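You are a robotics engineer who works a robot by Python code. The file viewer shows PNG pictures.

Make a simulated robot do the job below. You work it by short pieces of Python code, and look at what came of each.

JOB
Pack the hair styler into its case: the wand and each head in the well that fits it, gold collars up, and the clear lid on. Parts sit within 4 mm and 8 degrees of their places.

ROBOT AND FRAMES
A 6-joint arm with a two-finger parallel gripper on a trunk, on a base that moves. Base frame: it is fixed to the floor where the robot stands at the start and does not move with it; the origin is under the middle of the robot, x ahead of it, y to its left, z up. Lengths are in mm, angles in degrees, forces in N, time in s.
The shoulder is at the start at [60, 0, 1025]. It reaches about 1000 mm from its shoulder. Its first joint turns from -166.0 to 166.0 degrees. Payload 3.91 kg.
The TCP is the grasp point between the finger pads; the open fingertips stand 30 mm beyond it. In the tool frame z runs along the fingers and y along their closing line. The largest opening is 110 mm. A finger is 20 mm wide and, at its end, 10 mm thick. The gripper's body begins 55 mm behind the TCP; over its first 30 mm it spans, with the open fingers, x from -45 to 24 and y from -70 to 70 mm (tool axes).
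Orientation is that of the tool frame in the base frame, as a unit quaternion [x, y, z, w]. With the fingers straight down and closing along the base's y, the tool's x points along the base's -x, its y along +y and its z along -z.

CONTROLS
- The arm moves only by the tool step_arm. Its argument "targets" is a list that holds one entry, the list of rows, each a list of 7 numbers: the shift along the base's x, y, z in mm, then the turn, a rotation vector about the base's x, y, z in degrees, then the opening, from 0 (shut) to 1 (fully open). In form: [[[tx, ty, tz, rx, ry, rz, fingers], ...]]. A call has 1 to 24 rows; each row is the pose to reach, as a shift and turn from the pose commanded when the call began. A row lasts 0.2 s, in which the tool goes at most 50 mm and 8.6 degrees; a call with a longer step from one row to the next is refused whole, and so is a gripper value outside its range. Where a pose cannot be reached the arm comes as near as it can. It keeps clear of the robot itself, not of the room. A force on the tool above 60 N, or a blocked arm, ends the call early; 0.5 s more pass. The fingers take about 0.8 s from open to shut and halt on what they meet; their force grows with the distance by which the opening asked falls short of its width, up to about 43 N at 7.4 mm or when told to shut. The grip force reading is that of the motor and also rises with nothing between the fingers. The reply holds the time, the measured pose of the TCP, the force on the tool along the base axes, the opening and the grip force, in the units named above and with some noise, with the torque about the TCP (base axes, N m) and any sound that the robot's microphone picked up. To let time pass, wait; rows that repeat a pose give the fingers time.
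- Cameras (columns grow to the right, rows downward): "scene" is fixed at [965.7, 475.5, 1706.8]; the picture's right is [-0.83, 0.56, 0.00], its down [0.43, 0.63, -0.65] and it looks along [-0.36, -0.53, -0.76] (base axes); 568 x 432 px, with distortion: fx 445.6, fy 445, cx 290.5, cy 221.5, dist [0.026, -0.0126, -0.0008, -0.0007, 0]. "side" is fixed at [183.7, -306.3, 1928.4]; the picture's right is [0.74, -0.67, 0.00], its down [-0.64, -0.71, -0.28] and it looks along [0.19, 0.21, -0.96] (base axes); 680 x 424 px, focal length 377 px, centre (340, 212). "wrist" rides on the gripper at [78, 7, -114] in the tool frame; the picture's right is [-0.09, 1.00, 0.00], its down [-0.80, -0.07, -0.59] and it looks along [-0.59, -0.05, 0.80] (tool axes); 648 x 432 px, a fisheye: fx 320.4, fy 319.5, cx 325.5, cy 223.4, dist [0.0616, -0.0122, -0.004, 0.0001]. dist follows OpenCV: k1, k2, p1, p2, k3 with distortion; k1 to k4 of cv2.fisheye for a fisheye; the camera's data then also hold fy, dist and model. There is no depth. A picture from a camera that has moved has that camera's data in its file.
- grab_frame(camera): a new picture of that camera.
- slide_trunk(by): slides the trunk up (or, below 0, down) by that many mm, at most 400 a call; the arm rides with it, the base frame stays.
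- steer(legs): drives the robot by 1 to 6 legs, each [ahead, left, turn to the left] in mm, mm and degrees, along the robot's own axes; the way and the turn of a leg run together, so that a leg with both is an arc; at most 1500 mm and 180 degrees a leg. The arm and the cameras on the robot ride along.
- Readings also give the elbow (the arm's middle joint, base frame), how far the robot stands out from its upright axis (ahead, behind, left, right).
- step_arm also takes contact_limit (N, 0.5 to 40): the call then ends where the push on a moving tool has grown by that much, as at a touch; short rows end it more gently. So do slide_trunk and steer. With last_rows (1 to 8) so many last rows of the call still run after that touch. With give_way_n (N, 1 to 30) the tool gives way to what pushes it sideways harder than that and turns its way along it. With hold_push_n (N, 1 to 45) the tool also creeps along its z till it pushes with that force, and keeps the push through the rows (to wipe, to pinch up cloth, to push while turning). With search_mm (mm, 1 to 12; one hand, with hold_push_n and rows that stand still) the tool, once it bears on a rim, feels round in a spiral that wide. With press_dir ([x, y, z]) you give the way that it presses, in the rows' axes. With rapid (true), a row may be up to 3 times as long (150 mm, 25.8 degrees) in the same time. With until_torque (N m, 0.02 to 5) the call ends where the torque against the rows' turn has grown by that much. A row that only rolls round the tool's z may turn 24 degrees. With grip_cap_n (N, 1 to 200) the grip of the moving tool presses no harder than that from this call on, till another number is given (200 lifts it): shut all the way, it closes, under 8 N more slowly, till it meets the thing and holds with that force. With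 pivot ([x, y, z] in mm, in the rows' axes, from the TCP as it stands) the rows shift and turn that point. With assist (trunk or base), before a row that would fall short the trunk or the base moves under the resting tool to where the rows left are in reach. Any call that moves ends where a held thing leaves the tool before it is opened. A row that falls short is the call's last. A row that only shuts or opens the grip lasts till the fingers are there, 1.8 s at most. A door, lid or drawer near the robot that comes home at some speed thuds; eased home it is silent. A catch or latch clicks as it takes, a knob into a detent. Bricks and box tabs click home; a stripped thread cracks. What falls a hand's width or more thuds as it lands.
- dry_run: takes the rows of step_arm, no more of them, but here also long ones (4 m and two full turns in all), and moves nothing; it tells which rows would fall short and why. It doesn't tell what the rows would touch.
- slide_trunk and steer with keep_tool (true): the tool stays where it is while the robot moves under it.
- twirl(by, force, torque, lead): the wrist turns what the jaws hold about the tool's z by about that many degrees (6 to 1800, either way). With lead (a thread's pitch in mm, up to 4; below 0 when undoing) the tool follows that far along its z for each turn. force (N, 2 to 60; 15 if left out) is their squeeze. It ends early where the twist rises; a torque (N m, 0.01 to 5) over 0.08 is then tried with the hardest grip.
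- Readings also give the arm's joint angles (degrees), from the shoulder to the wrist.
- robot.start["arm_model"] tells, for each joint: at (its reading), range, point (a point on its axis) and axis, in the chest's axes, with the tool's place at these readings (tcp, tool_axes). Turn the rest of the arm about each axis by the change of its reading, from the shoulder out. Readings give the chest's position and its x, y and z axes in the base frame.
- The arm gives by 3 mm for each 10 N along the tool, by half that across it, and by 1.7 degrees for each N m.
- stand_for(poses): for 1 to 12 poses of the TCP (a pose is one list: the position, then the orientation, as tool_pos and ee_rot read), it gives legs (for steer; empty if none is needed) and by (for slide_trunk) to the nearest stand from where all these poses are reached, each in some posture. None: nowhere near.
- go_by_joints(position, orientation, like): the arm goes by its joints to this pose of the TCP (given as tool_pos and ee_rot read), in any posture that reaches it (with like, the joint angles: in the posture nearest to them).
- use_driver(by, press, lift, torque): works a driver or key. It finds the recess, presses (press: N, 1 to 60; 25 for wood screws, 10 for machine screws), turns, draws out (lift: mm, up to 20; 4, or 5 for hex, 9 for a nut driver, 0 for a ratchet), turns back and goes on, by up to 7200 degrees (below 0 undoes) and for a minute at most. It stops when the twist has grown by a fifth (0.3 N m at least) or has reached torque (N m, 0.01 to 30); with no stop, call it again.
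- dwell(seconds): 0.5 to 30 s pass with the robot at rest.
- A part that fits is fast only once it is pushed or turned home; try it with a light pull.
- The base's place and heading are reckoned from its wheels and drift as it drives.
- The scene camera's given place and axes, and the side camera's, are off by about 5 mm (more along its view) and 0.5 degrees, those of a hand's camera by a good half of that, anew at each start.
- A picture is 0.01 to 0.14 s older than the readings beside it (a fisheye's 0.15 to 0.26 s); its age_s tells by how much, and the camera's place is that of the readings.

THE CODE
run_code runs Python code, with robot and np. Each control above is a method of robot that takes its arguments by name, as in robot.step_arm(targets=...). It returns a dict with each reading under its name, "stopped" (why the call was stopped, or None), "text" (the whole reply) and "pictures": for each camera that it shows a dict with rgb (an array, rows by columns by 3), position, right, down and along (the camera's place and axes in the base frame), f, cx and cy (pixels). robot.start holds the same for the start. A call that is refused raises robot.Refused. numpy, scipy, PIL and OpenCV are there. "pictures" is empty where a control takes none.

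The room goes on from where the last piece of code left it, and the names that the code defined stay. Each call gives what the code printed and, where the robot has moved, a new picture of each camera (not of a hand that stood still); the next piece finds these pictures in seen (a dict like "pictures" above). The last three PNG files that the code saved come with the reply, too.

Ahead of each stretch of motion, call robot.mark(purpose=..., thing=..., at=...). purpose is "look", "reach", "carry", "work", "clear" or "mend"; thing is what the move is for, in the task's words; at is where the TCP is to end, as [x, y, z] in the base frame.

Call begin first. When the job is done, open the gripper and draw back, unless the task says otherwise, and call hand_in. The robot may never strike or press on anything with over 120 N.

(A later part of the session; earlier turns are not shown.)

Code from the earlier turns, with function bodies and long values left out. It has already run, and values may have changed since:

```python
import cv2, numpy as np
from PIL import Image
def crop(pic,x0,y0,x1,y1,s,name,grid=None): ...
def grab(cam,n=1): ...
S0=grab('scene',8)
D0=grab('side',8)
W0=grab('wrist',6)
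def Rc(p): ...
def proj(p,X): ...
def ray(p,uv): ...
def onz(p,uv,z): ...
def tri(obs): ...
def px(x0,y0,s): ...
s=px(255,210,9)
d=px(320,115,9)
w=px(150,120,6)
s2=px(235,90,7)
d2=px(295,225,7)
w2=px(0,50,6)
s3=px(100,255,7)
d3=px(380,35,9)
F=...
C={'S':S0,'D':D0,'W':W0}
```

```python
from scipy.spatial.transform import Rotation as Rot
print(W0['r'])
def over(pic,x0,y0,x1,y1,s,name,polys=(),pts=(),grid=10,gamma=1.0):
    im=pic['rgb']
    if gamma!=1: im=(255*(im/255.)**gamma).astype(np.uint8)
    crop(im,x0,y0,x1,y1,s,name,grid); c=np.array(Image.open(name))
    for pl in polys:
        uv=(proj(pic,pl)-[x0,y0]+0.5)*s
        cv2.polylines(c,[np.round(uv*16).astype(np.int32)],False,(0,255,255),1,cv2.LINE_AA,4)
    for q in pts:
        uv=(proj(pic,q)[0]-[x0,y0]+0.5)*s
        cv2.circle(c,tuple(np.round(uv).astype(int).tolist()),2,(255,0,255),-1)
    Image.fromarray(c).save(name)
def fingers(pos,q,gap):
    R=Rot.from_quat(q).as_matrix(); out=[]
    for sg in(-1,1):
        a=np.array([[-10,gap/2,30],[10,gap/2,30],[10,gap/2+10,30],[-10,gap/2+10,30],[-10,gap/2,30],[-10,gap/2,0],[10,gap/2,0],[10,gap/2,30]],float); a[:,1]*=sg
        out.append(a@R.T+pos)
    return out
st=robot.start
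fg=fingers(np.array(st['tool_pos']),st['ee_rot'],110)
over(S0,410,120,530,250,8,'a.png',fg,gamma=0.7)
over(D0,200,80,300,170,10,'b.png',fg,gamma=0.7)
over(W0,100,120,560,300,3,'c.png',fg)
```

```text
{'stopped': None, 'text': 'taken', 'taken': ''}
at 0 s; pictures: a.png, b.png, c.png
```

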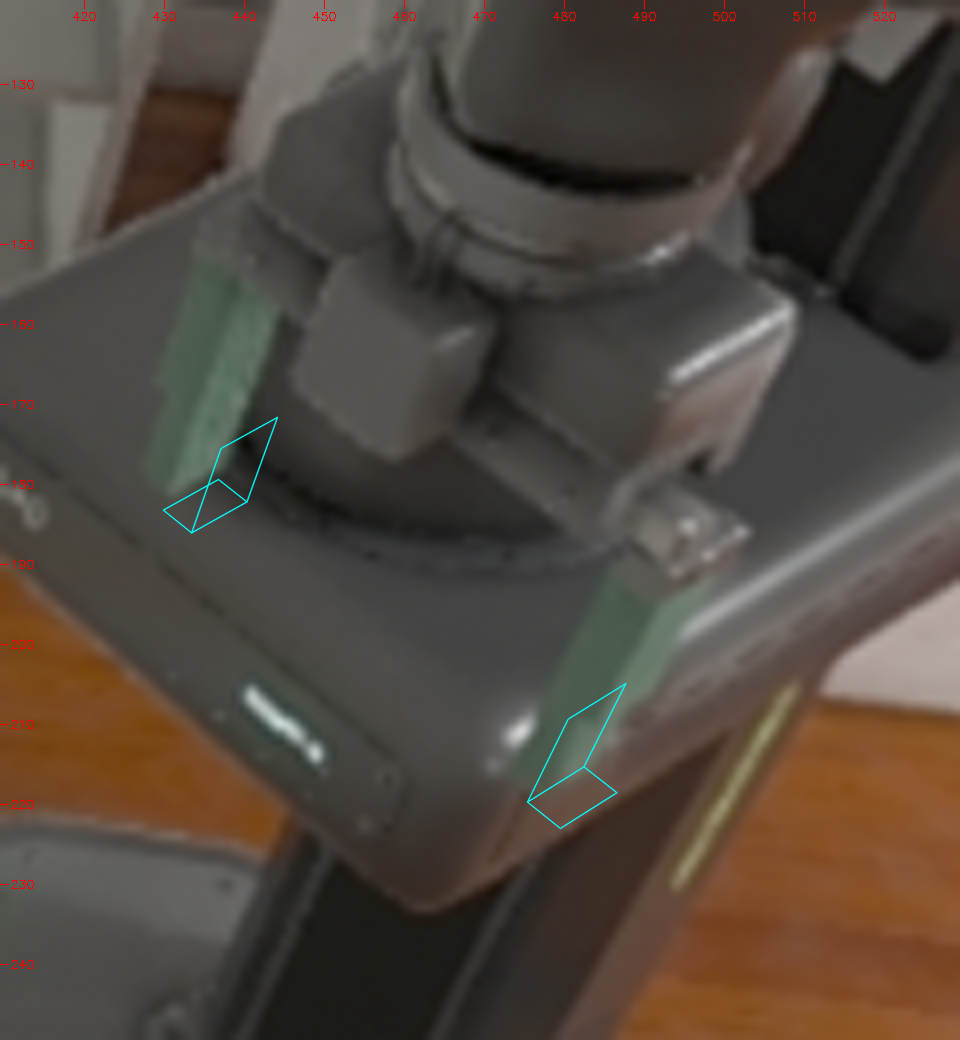

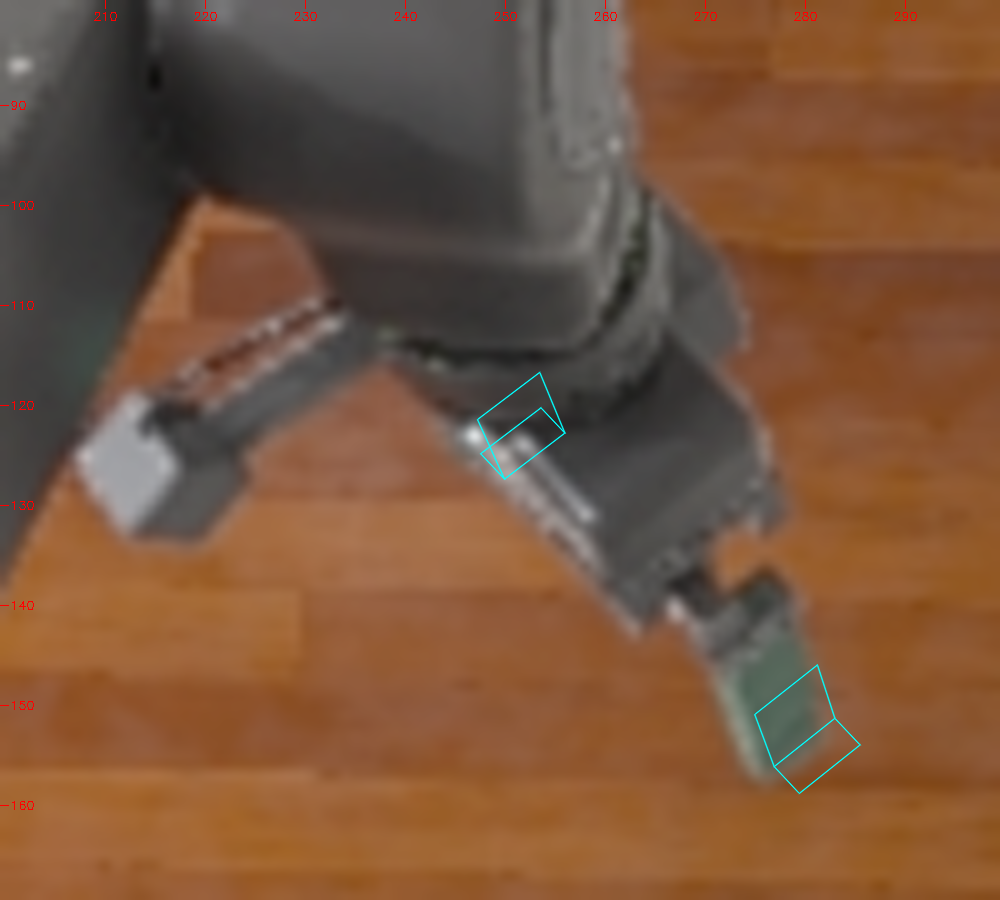

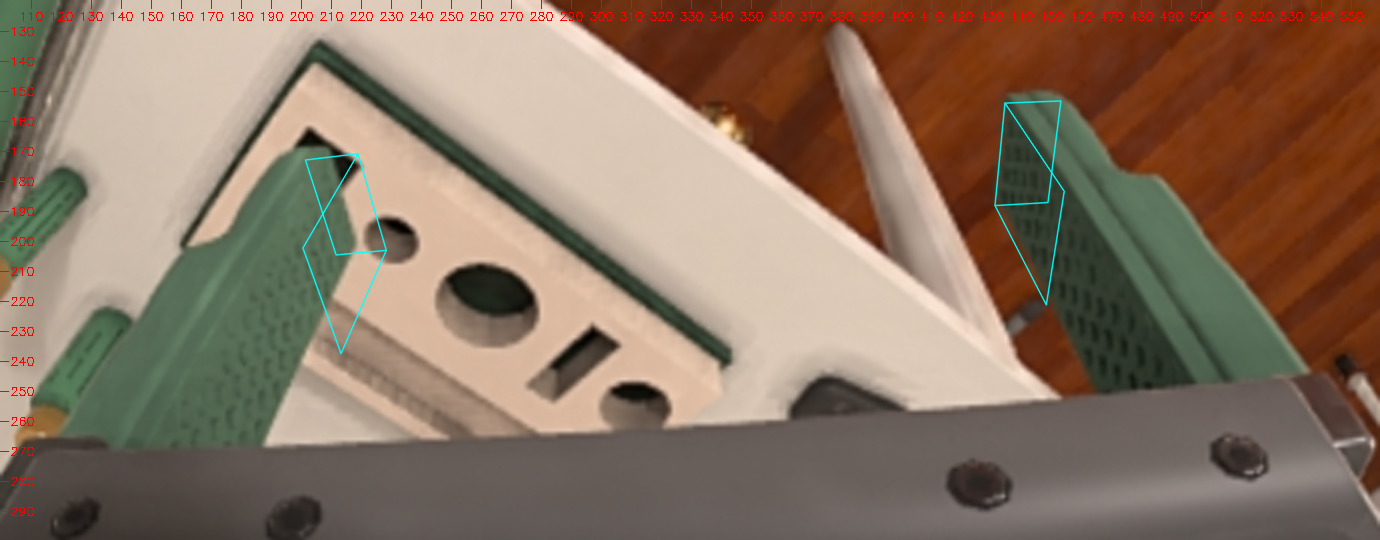

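```python
np.set_printoptions(precision=4)
for i in range(4):
    p=robot.grab_frame(camera='wrist')['pictures']['wrist']; print(p['position'],p['right'],p['down'],p['along'])
Rt=Rot.from_quat(st['ee_rot']).as_matrix()
print((W0['position']-st['tool_pos'])@Rt, Rc(W0)@Rt)
np.set_printoptions(precision=1)
from scipy.optimize import least_squares
def adj(p,x):
    q=dict(p); R=Rc(p); q['position']=p['position']+x[:3]@R
    R2=Rot.from_rotvec(np.radians(x[3:6])).as_matrix()@R
    q['right'],q['down'],q['along']=R2; return q
tp=np.array(st['tool_pos'])
def T(v): return np.array(v,float)@Rt.T+tp
s4=px(410,120,8); d4=px(200,80,10); w4=px(100,120,3)
known=[('S',T([-10,-56,30]),s4(172,495),1.0),('S',T([-10,56,30]),s4(512,775),1.5),('D',T([10,-62,30]),d4(765,782),1.0),
       ('W',T([10,-57.5,30]),w4(329,147),1.5),('W',T([-10,-57.5,30]),w4(354,241),1.5),('W',T([10,57.5,30]),w4(1008,95),1.5)]
names=list(F); X0=np.array([tri([(C[c],uv) for c,uv in F[k].items()])[0] for k in names])
top=[i for i,k in enumerate(names) if k[:2] in('sm','la','me','sl','re','tr')]; lidi=[i for i,k in enumerate(names) if k[:3]=='lid']
def res(x):
    cams={'S':adj(S0,x[:6]),'D':adj(D0,x[6:12]),'W':adj(W0,x[12:18])}; X=x[18:].reshape(-1,3); r=[]
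    r+=list(x[:6]/[5,5,8,.5,.5,.5])+list(x[6:12]/[5,5,8,.5,.5,.5])+list(x[12:18]/[3,3,3,.3,.3,.3])
    for i,k in enumerate(names):
        for c,uv in F[k].items(): r+=list((proj(cams[c],X[i])[0]-uv)/(1.5 if k=='bot' else 0.4))
    for c,Xk,uv,sg in known: r+=list((proj(cams[c],Xk)[0]-uv)/sg)
    r+=list((X[top,2]-X[top,2].mean())/0.3)+list((X[lidi,2]-X[lidi,2].mean())/0.3)
    return np.array(r)
o=least_squares(res,np.r_[np.zeros(18),X0.ravel()])
print(o.cost); np.set_printoptions(precision=2);print(o.x[:18].reshape(3,6)); np.set_printoptions(precision=1)
cov=np.linalg.inv(o.jac.T@o.jac); sd=np.sqrt(np.diag(cov))[18:].reshape(-1,3)
XF=dict(zip(names,o.x[18:].reshape(-1,3)))
for i,k in enumerate(names): print(k,XF[k],sd[i])
xs,xd,xw=o.x[:18].reshape(3,6)
S=adj(S0,xs);D=adj(D0,xd);W=adj(W0,xw)
```

```text
[ 271.3  164.1 1196.4] [ 0.087   0.9962 -0.0001] [ 0.8012 -0.0699  0.5943] [ 0.592  -0.0518 -0.8042]
[ 271.3  164.1 1196.4] [ 0.087   0.9962 -0.0001] [ 0.8012 -0.0699  0.5943] [ 0.592  -0.0518 -0.8042]
[ 271.3  164.1 1196.4] [ 0.087   0.9962 -0.0001] [ 0.8012 -0.0699  0.5943] [ 0.592  -0.0518 -0.8042]
[ 271.3  164.1 1196.4] [ 0.087   0.9962 -0.0001] [ 0.8012 -0.0699  0.5943] [ 0.592  -0.0518 -0.8042]
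[  77.728     6.2    -113.9448] [[-0.087   0.9962 -0.0001]
 [-0.8    -0.0699 -0.5959]
 [-0.5936 -0.0518  0.803 ]]
10.600793038213581
[[ 1.22  0.47  3.49  0.57 -0.34  0.24]
 [ 2.12  0.68 -4.5   0.16 -0.32 -0.18]
 [ 2.14  0.59  1.74  0.22 -0.14  0.1 ]]
small [509.3   3.7 800.8] [1.7 1.5 2.6]
large [554.   44.1 800.7] [1.8 1.5 2.6]
med [630.7 112.5 800.8] [2.2 1.5 2.6]
slot1 [570.6  96.9 800.8] [1.9 1.4 2.6]
slot2 [584.9 109.7 800.7] [1.9 1.4 2.6]
slot3 [622.7  67.7 800.7] [2.1 1.6 2.6]
slot4 [609.   54.3 800.8] [2.1 1.6 2.6]
rect1 [443.5 -21.5 800.8] [1.5 1.6 2.6]
rect2 [467.   -0.6 800.7] [1.5 1.5 2.6]
rect3 [500.  -37.4 800.8] [1.8 1.8 2.6]
rect4 [477.6 -59.2 800.8] [1.8 1.9 2.6]
tr1 [502.3 -73.5 800.8] [1.9 2.  2.6]
tr2 [666.8  74.7 800.7] [2.4 1.8 2.6]
tr3 [693.3  46.4 800.8] [2.5 1.9 2.6]
tr4 [ 528.8 -101.9  800.8] [2.  2.1 2.6]
hS [ 474.8 -200.8  869.4] [1.8 2.4 2.5]
hM [ 578.6 -215.3  868.3] [2.3 2.6 2.8]
hL [ 497.8 -391.7  868.6] [2.4 3.4 2.9]
hF [ 141.9 -307.8  869.2] [2.4 3.2 3.5]
hP [  70.8 -327.8  870.4] [2.7 3.4 3.8]
bot [ 117.1 -418.1  972.7] [4.  4.9 6.4]
lid1 [746.4 -24.1 763.3] [2.9 2.3 3.2]
lid2 [933.6 187.1 763.3] [3.7 2.4 3.2]
lid3 [1048.7   84.6  763.3] [4.4 2.9 3.2]
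lid4 [ 861.9 -125.7  763.3] [3.5 2.9 3.2]
hd1 [864.9  -7.3 881.4] [3.3 2.4 2.7]
hd2 [932.1  67.4 881.6] [3.6 2.5 2.9]
at 0 s; pictures: none, as the robot has not moved
```

```python
def ortho(p,c,half,z,name=None,res=0.25,ang=0,tick=10):
    hx,hy=(half,half) if np.isscalar(half) else half
    a=np.radians(ang); e1=np.array([np.cos(a),np.sin(a)]); e2=np.array([-np.sin(a),np.cos(a)])
    u=np.arange(-hx,hx+1e-6,res); v=np.arange(hy,-hy-1e-6,-res); U,V=np.meshgrid(u,v)
    XY=np.array(c[:2])+U[...,None]*e1+V[...,None]*e2
    uv=proj(p,np.c_[XY.reshape(-1,2),np.full(U.size,z)]).astype(np.float32).reshape(U.shape+(2,))
    im=cv2.remap(p['rgb'],uv[...,0],uv[...,1],cv2.INTER_CUBIC)
    if tick:
        for t in range(-int(hx//tick)*tick,int(hx)+1,tick):
            X=int(round((t+hx)/res)); cv2.line(im,(X,0),(X,7),(255,0,0),1); cv2.putText(im,str(t),(X-10,18),cv2.FONT_HERSHEY_SIMPLEX,0.35,(255,0,0),1)
        for t in range(-int(hy//tick)*tick,int(hy)+1,tick):
            Y=int(round((hy-t)/res)); cv2.line(im,(0,Y),(7,Y),(255,0,0),1); cv2.putText(im,str(t),(9,Y+4),cv2.FONT_HERSHEY_SIMPLEX,0.35,(255,0,0),1)
    if name: Image.fromarray(im).save(name)
    return im
print('trough',np.linalg.norm(XF['tr1']-XF['tr2']),np.linalg.norm(XF['tr3']-XF['tr2']),np.degrees(np.arctan2(*(XF['tr2']-XF['tr1']+XF['tr3']-XF['tr4'])[1::-1])))
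print('row',np.degrees(np.arctan2(*(XF['med']-XF['small'])[1::-1])))
# wand
for nm,uv in dict(a=d2(207,154),b=d2(706,167)).items(): print(nm,onz(D,uv,782))
print(onz(S,s2(910,743),782),onz(S,s2(378,678),782))
# lamp shade
def circ(c,r,z,n=60): t=np.linspace(0,2*np.pi,n); return np.c_[c[0]+r*np.cos(t),c[1]+r*np.sin(t),np.full(n,z)]
X,e=tri([(S,np.array([260.5,62.])),(D,np.array([486.,365.]))]); print(X,e)
for z in(950,1000,1050,1100): print(z,onz(D,[[413,360],[559,375],[470,303]],z), onz(S,[[217,65],[304,65],[260,84]],z))
a=ortho(S,[570,0],(160,95),800.8,ang=42,res=0.3,tick=20); b=ortho(D,[570,0],(160,95),800.8,ang=42,res=0.3,tick=20)
Image.fromarray(np.vstack([a,b])).save('a.png')
ims=[ortho(p,[400,-200],(140,45),782,ang=-43,res=0.3,tick=20) for p in(S,D,W)]
Image.fromarray(np.vstack(ims)).save('b.png')
def quat(psi): return (Rot.from_euler('z',psi,degrees=True)*Rot.from_quat([0,1,0,0])).as_quat().tolist()
print(robot.stand_for(poses=[[898,30,915]+quat(48),[575,0,990]+quat(42)])['text'])
print(robot.stand_for(poses=[[898,30,915]+quat(48),[575,0,990]+quat(42),[70,-328,885]+quat(82),[400,-200,805]+quat(-43)])['text'])
```

```text
trough 221.38357904111135 38.80849247333015 42.01995868178879
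row 41.86383101460407
a [[ 303.9 -112.9  782. ]]
b [[ 462.9 -266.1  782. ]]
[[ 303.  -116.3  782. ]] [[ 461.1 -265.8  782. ]]
[ 360.5 -600.   981.9] [array([-6.3, -2.6]), array([-9.1, -0.4])]
950 [[ 259.2 -497.2  950. ]
 [ 495.4 -759.6  950. ]
 [ 463.  -500.3  950. ]] [[ 446.1 -682.4  950. ]
 [ 222.4 -535.7  950. ]
 [ 389.  -523.8  950. ]]
1000 [[ 255.4 -487.7 1000. ]
 [ 479.5 -736.7 1000. ]
 [ 448.8 -490.6 1000. ]] [[ 480.4 -605.7 1000. ]
 [ 271.5 -468.7 1000. ]
 [ 427.1 -457.6 1000. ]]
1050 [[ 251.6 -478.1 1050. ]
 [ 463.7 -713.7 1050. ]
 [ 434.6 -480.9 1050. ]] [[ 514.8 -528.9 1050. ]
 [ 320.7 -401.7 1050. ]
 [ 465.2 -391.3 1050. ]]
1100 [[ 247.7 -468.5 1100. ]
 [ 447.8 -690.8 1100. ]
 [ 420.4 -471.1 1100. ]] [[ 549.1 -452.2 1100. ]
 [ 369.9 -334.7 1100. ]
 [ 503.3 -325.1 1100. ]]
legs: [[225.0, 225.0, 0.0]]
by: 0.0
legs: [[225.0, 225.0, 0.0]]
by: 0.0
at 0 s; pictures: scene, wrist, side, a.png, b.png
```

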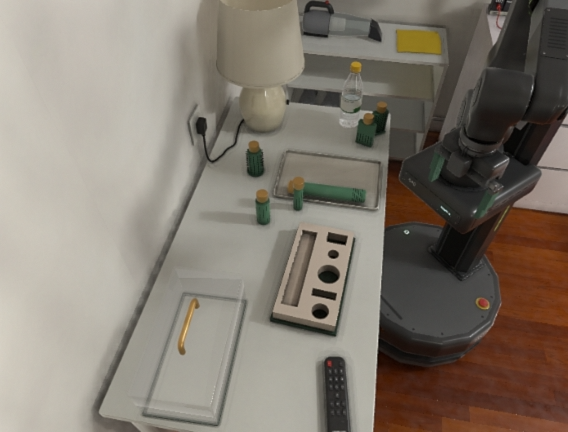

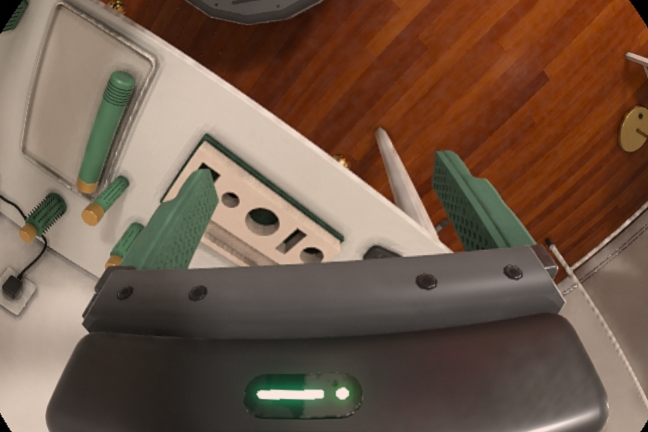

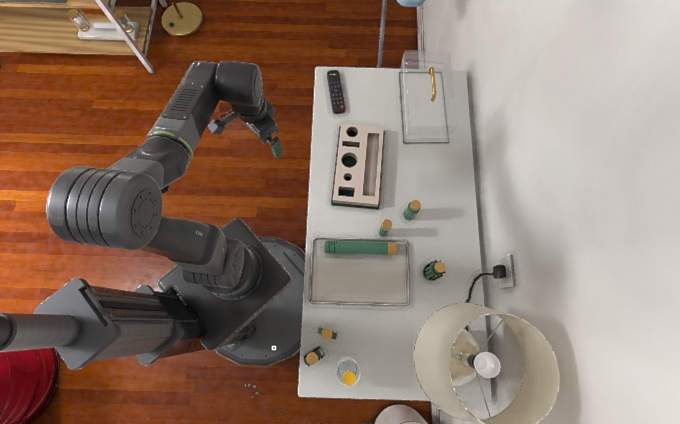

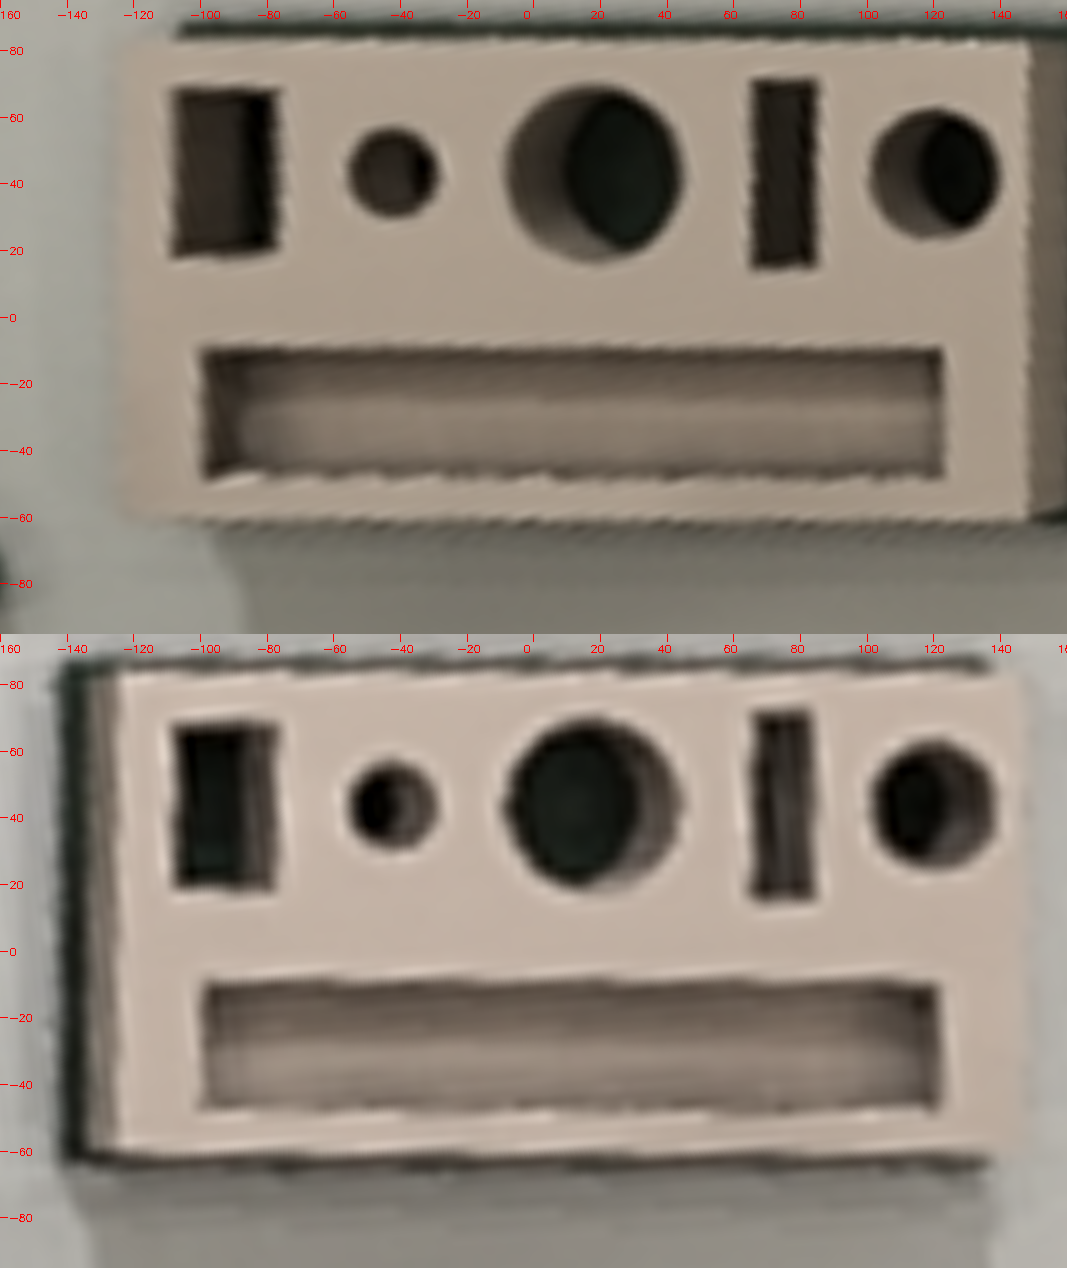

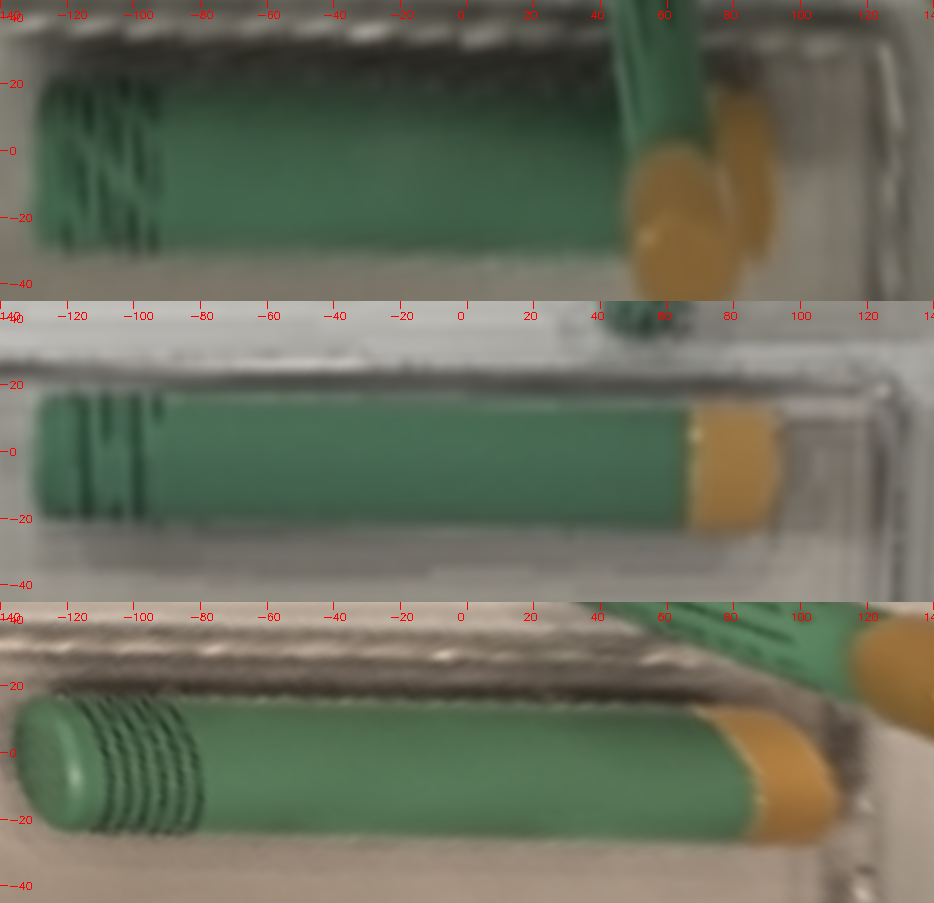

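```python
E=onz(D,[[315.5,68],[298,395]],762); print(E, np.degrees(np.arctan2(*(E[0]-E[1])[1::-1])))
print(onz(S,[[390,115],[373,425]],762))
e=(E[0]-E[1])[:2]; e/=np.linalg.norm(e); n=np.array([e[1],-e[0]]); print('edge dist',E[0,:2]@n)
for z in(780,810,840): q=onz(D,[[290,279],[237,218]],z); print(z,q,q[:,:2]@n)
def rel(pos,psi,g,cur=None):
    p0,R0=cur if cur else (CP,CR)
    dR=(Rot.from_quat(quat(psi))*R0.inv()).as_rotvec(degrees=True)
    return list(np.array(pos,float)-p0)+list(dR)+[g]
CP=np.array(st['tool_pos']); CR=Rot.from_quat(quat(0))
for t in(100,150,200,250):
    o_=np.r_[e*t,0]
    rows=[rel(np.array(p)-o_,a,1) for p,a in [([898,30,1000],48),([898,30,915],48),([575,0,1050],42),([498,-392,950],0),([498,-392,885],0),([70,-328,885],82)]]
    print(t,robot.dry_run(targets=[rows])['text'])
```

```text
[[ 723.   403.7  762. ]
 [ -33.  -377.9  762. ]] 45.95365767504398
[[ -27.9 -370.3  762. ]
 [ 679.   359.   762. ]]
edge dist 238.98059807453905
780 [[ 161.4 -117.4  780. ]
 [ 161.6  141.9  780. ]] [197.7  17.5]
810 [[ 162.  -122.4  810. ]
 [ 162.2  130.1  810. ]] [201.6  26.1]
840 [[ 162.6 -127.4  840. ]
 [ 162.8  118.4  840. ]] [205.4  34.7]
100 every row is in reach
150 would fall short: row 6 (row 6: joint 6 at its end (1 is at the shoulder); short by 8.0 mm and 2.0 degrees; no clear posture reaches the last pose from here; it does with the base 100.0 mm ahead and 0.0 to the left; it does with the tool turned by [-2.0, -15.0, 0.0] degrees about the base axes; with assist the robot looks for a place from which the rows are in reach)
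200 would fall short: row 6 (row 6: joint 6 at its end (1 is at the shoulder); short by 22.0 mm and 4.0 degrees; no clear posture reaches the last pose from here; it does with the base 100.0 mm ahead and 0.0 to the left; it does with the tool turned by [-2.0, -15.0, 0.0] degrees about the base axes; with assist the robot looks for a place from which the rows are in reach)
250 would fall short: row 6 (row 6: joint 6 at its end (1 is at the shoulder); short by 33.0 mm and 6.0 degrees; no clear posture reaches the last pose from here; it does with the base 100.0 mm ahead and 0.0 to the left; it does with the tool turned by [-2.0, -15.0, 0.0] degrees about the base axes; with assist the robot looks for a place from which the rows are in reach)
at 0 s; pictures: scene, wrist, side
```

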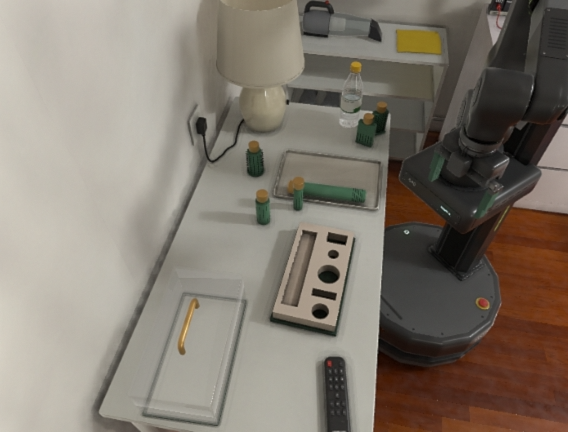

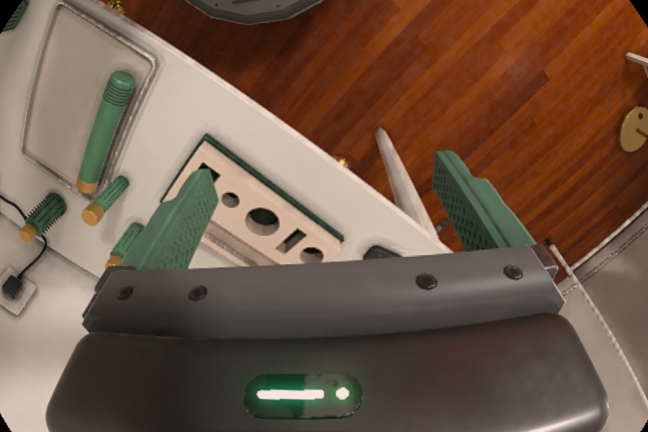

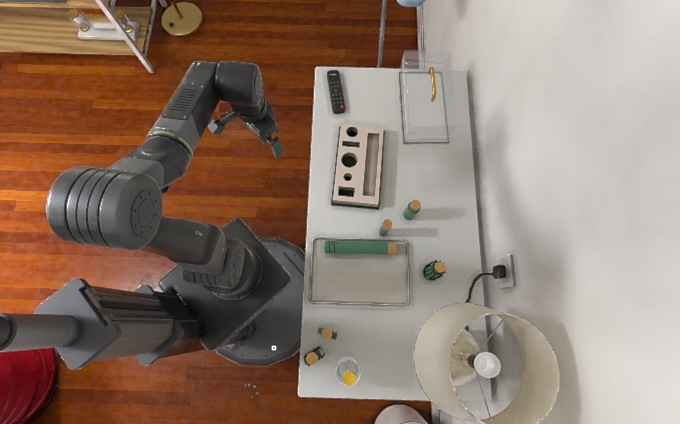

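```python
def psi_of(q):
    R=Rot.from_quat(q).as_matrix(); return np.degrees(np.arctan2(-R[0,1],R[1,1]))
def tilt_of(q):
    R=Rot.from_quat(q).as_matrix(); return np.degrees(R[:2,2])
def show(r):
    print('t',r['time_s'],'stop',r['stopped'],'pos',r['tool_pos'],'psi %.2f'%psi_of(r['ee_rot']),'tilt',np.round(tilt_of(r['ee_rot']),2).tolist(),'F',r['wrist_force'],'T',r['ft_torque'],'gap',r['finger_gap'],'grip',r['gripper_force'],'J',r['joint angles'],'chest',r['chest position'])
    for l in r['text'].split('\n'):
        if l.split(':')[0] not in('time_s','tool_pos','ee_rot','wrist_force','ft_torque','finger_gap','gripper_force','joint angles','elbow','trunk travel left (down, up)','robot x, y, heading','stands out','chest position','chest axes'): print('  >',l)
robot.mark(purpose='reach',thing='wand',at=[445,260,1082])
r=robot.steer(legs=[[95,103,0]])
print(r['text']); print(r['pictures'].keys())
```

```text
time_s: 1.6
tool_pos: [443.0, 260.8, 1082.0]
ee_rot: [0.0, 1.0, -0.001, -0.001]
wrist_force: [-0.6, 0.1, 0.4]
ft_torque: [0.02, -0.05, -0.03]
finger_gap: 110.0
gripper_force: 0.0
joint angles: [-40.1, 6.8, 0.0, 103.3, 0.0, 69.9, 40.1]
elbow: [155.7, 101.8, 1457.9]
trunk travel left (down, up): [-440.0, 100.0]
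robot x, y, heading: [96.3, 101.6, 0.3]
stands out: [399.0, 280.0, 280.0, 280.0]
chest position: [95.0, 101.7, 1025.0]
chest axes: [[1.0, 0.0018, -0.0002], [-0.0018, 1.0, -0.0005], [0.0002, 0.0005, 1.0]]
dict_keys([])
at 2 s; pictures: scene, wrist, side
```

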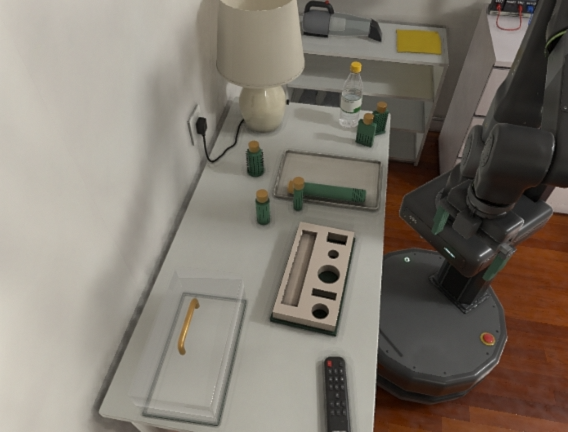

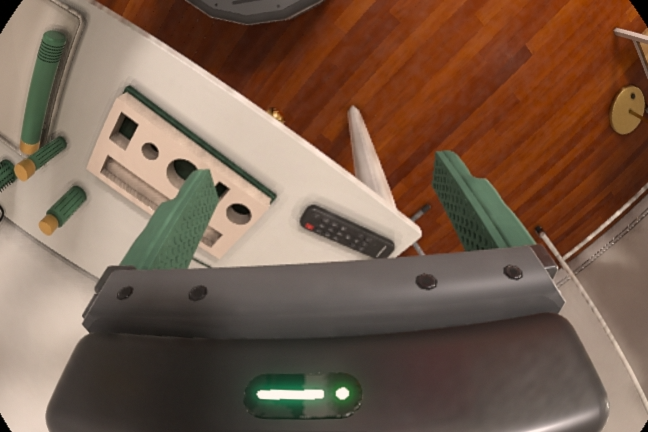

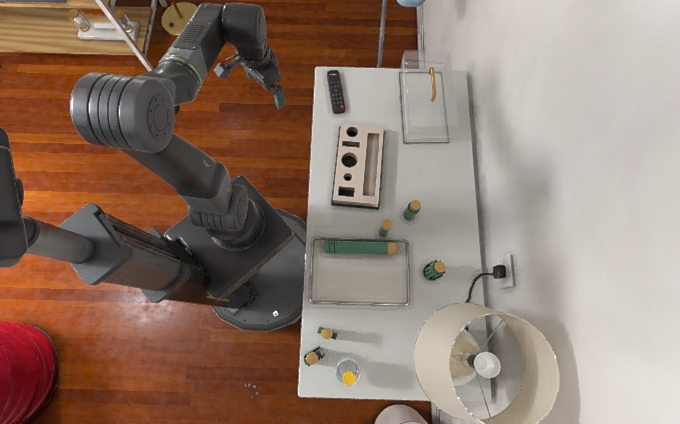

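```python
W1=grab('wrist',5); W1['read']={k:v for k,v in r.items() if k!='pictures'}
CMD=dict(p=np.array([443.8,260.2,1082.2]),psi=0.1,g=1.0)
def path(wps,v=36.,blend=40.,nmin=3,vrot=7.0):
    # wps: list of (pos,psi,g); rounded corners, eased ends
    Pn=[np.r_[CMD['p'],CMD['psi'],CMD['g']]]+[np.r_[np.array(p,float),a,g] for p,a,g in wps]
    pts=[Pn[0]]
    for i in range(1,len(Pn)-1):
        a,b,c=Pn[i-1],Pn[i],Pn[i+1]; la=np.linalg.norm((b-a)[:3]); lc=np.linalg.norm((c-b)[:3])
        bl=blend[i-1] if isinstance(blend,(list,tuple)) else blend
        A=b+(a-b)*min(0.5,bl/max(la,1e-6)); B=b+(c-b)*min(0.5,bl/max(lc,1e-6))
        for t in np.linspace(0,1,12): pts.append((1-t)**2*A+2*t*(1-t)*b+t*t*B)
    pts.append(Pn[-1]); pts=np.array(pts); dd=np.diff(pts,axis=0)
    L=np.r_[0,np.cumsum(np.maximum(np.maximum(np.linalg.norm(dd[:,:3],axis=1)/v,abs(dd[:,3])/vrot),1e-6))]
    n=nmin
    while True:
        sp=np.minimum(np.minimum(np.arange(1,n+1)/2.5,np.arange(n,0,-1)/3.0),1)
        if sp.sum()>=L[-1]: break
        n+=1
    sarr=np.cumsum(sp)/sp.sum()*L[-1]
    return np.array([[np.interp(s_,L,pts[:,j]) for j in range(5)] for s_ in sarr])
LOG=[]
def run(ab,dry=False,**kw):
    global r
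    for i in range(0,len(ab),24):
        ch=ab[i:i+24]
        rows=[[float(x) for x in list(q[:3]-CMD['p'])+[0,0,q[3]-CMD['psi'],min(1,max(0,q[4]))]] for q in ch]
        if dry: print(len(ab),robot.dry_run(targets=[rows])['text']); return
        r=robot.step_arm(targets=[rows],**kw); LOG.append({k:v for k,v in r.items() if k!='pictures'})
        if r['stopped']:
            CMD.update(p=np.array(r['tool_pos']),psi=psi_of(r['ee_rot']),g=ch[-1][4]); show(r); return r
        CMD.update(p=ch[-1][:3].copy(),psi=ch[-1][3],g=ch[-1][4])
    show(r); return r
def go(wps,v=36.,blend=40.,nmin=3,dry=False,vrot=7.0,**kw): return run(path(wps,v,blend,nmin,vrot),dry,**kw)
def snap(n=4):
    p=grab('wrist',n); p['read']=LOG[-1]; p['cmd']=dict(CMD); return p
robot.mark(purpose='reach',thing='wand',at=[382,-190,900])
go([([425,30,985],-22,0.9)])
W2=snap(5)
print(W2['position'],r['pictures'].keys())
crop(W2,0,0,648,280,2,'a.png',20)
```

```text
t 4.0 stop None pos [422.8, 30.1, 983.7] psi -21.90 tilt [0.22, -0.04] F [-0.1, -0.6, -0.2] T [0.01, 0.0, -0.03] gap 98.8 grip 0.0 J [1.6, 9.8, 0.0, 119.8, -0.1, 50.2, 20.6] chest [95.1, 101.2, 1025.0]
  > joints allow a turn about the tool's z of: [150.0, -190.0]
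[ 352.9   64.5 1097.2] dict_keys([])
at 4 s; pictures: scene, wrist, side, a.png
```

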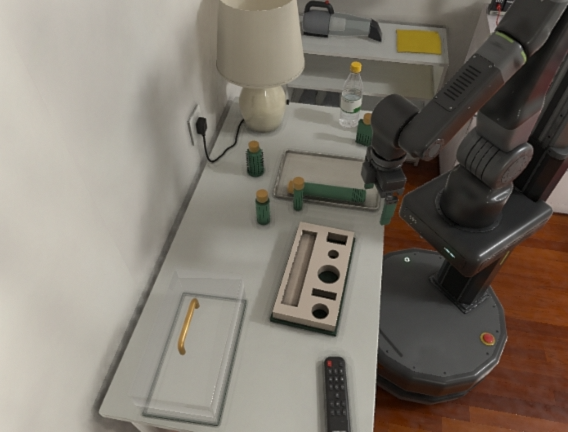

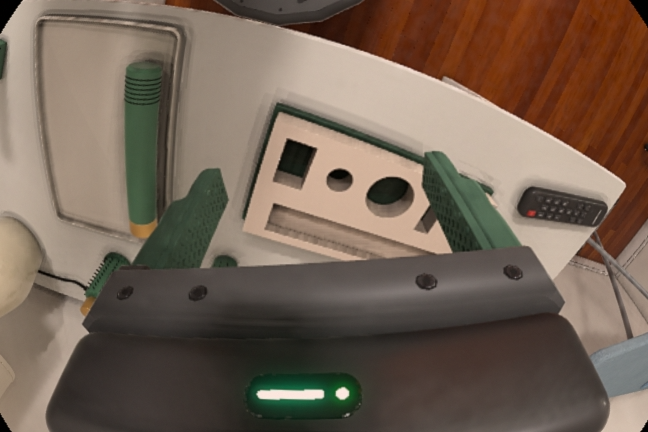

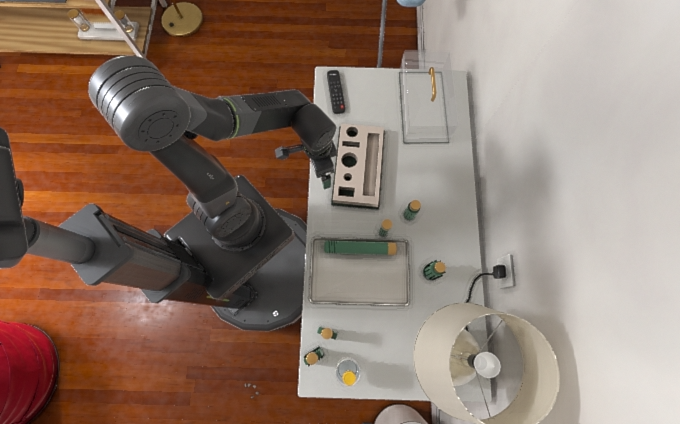

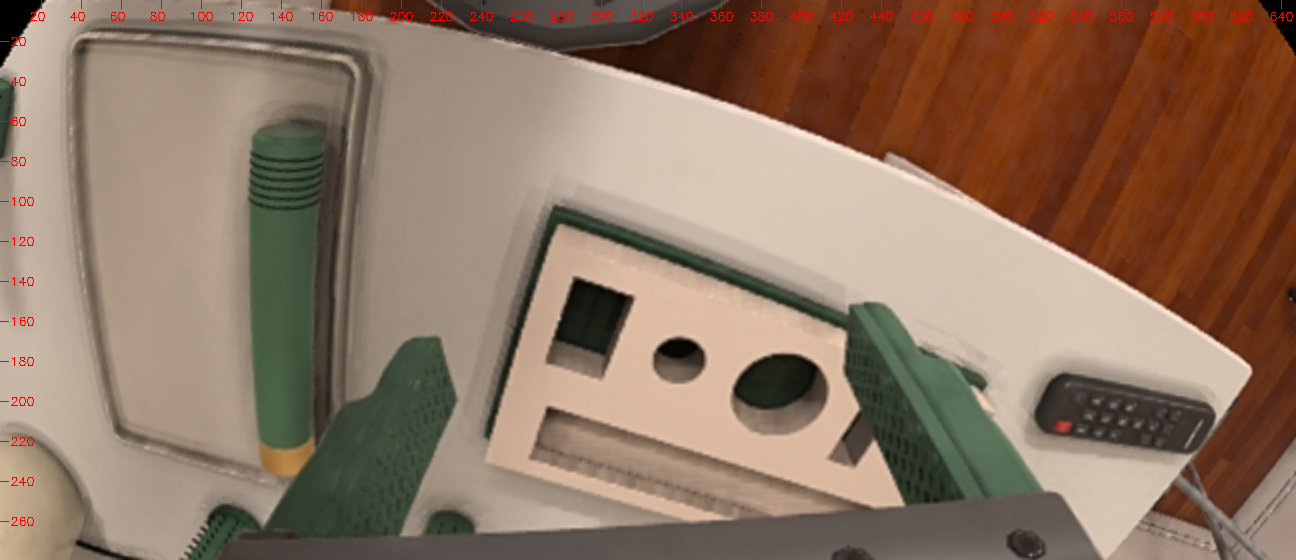

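```python
go([([390,-170,915],-42,0.65),([383,-190,875],-44,0.6)],blend=40)
W3=snap(5)
crop(W3,0,0,648,280,2,'a.png',20)
a=ortho(adj(W3,xw),[382,-189.5],(140,45),782,ang=-44,res=0.3,tick=20)
b=ortho(adj(W2,xw),[382,-189.5],(140,45),782,ang=-44,res=0.3,tick=20)
c=ortho(adj(W1,xw),[382,-189.5],(140,45),782,ang=-44,res=0.3,tick=20)
Image.fromarray(np.vstack([a,b,c])).save('b.png')
a=ortho(adj(W2,xw),[570,0],(160,95),800.8,ang=42,res=0.3,tick=20); b=ortho(adj(W1,xw),[570,0],(160,95),800.8,ang=42,res=0.3,tick=20)
Image.fromarray(np.vstack([a,b])).save('c.png')
```

```text
t 6.3 stop None pos [381.9, -191.2, 874.8] psi -43.79 tilt [-0.04, -0.11] F [-0.4, -0.4, -0.4] T [0.02, 0.0, -0.03] gap 66.1 grip 0.1 J [42.0, 34.7, 0.0, 111.3, -0.2, 33.9, 2.0] chest [95.5, 99.8, 1023.7]
  > joints allow a turn about the tool's z of: [170.0, -170.0]
at 6 s; pictures: scene, wrist, side, a.png, b.png, c.png
```

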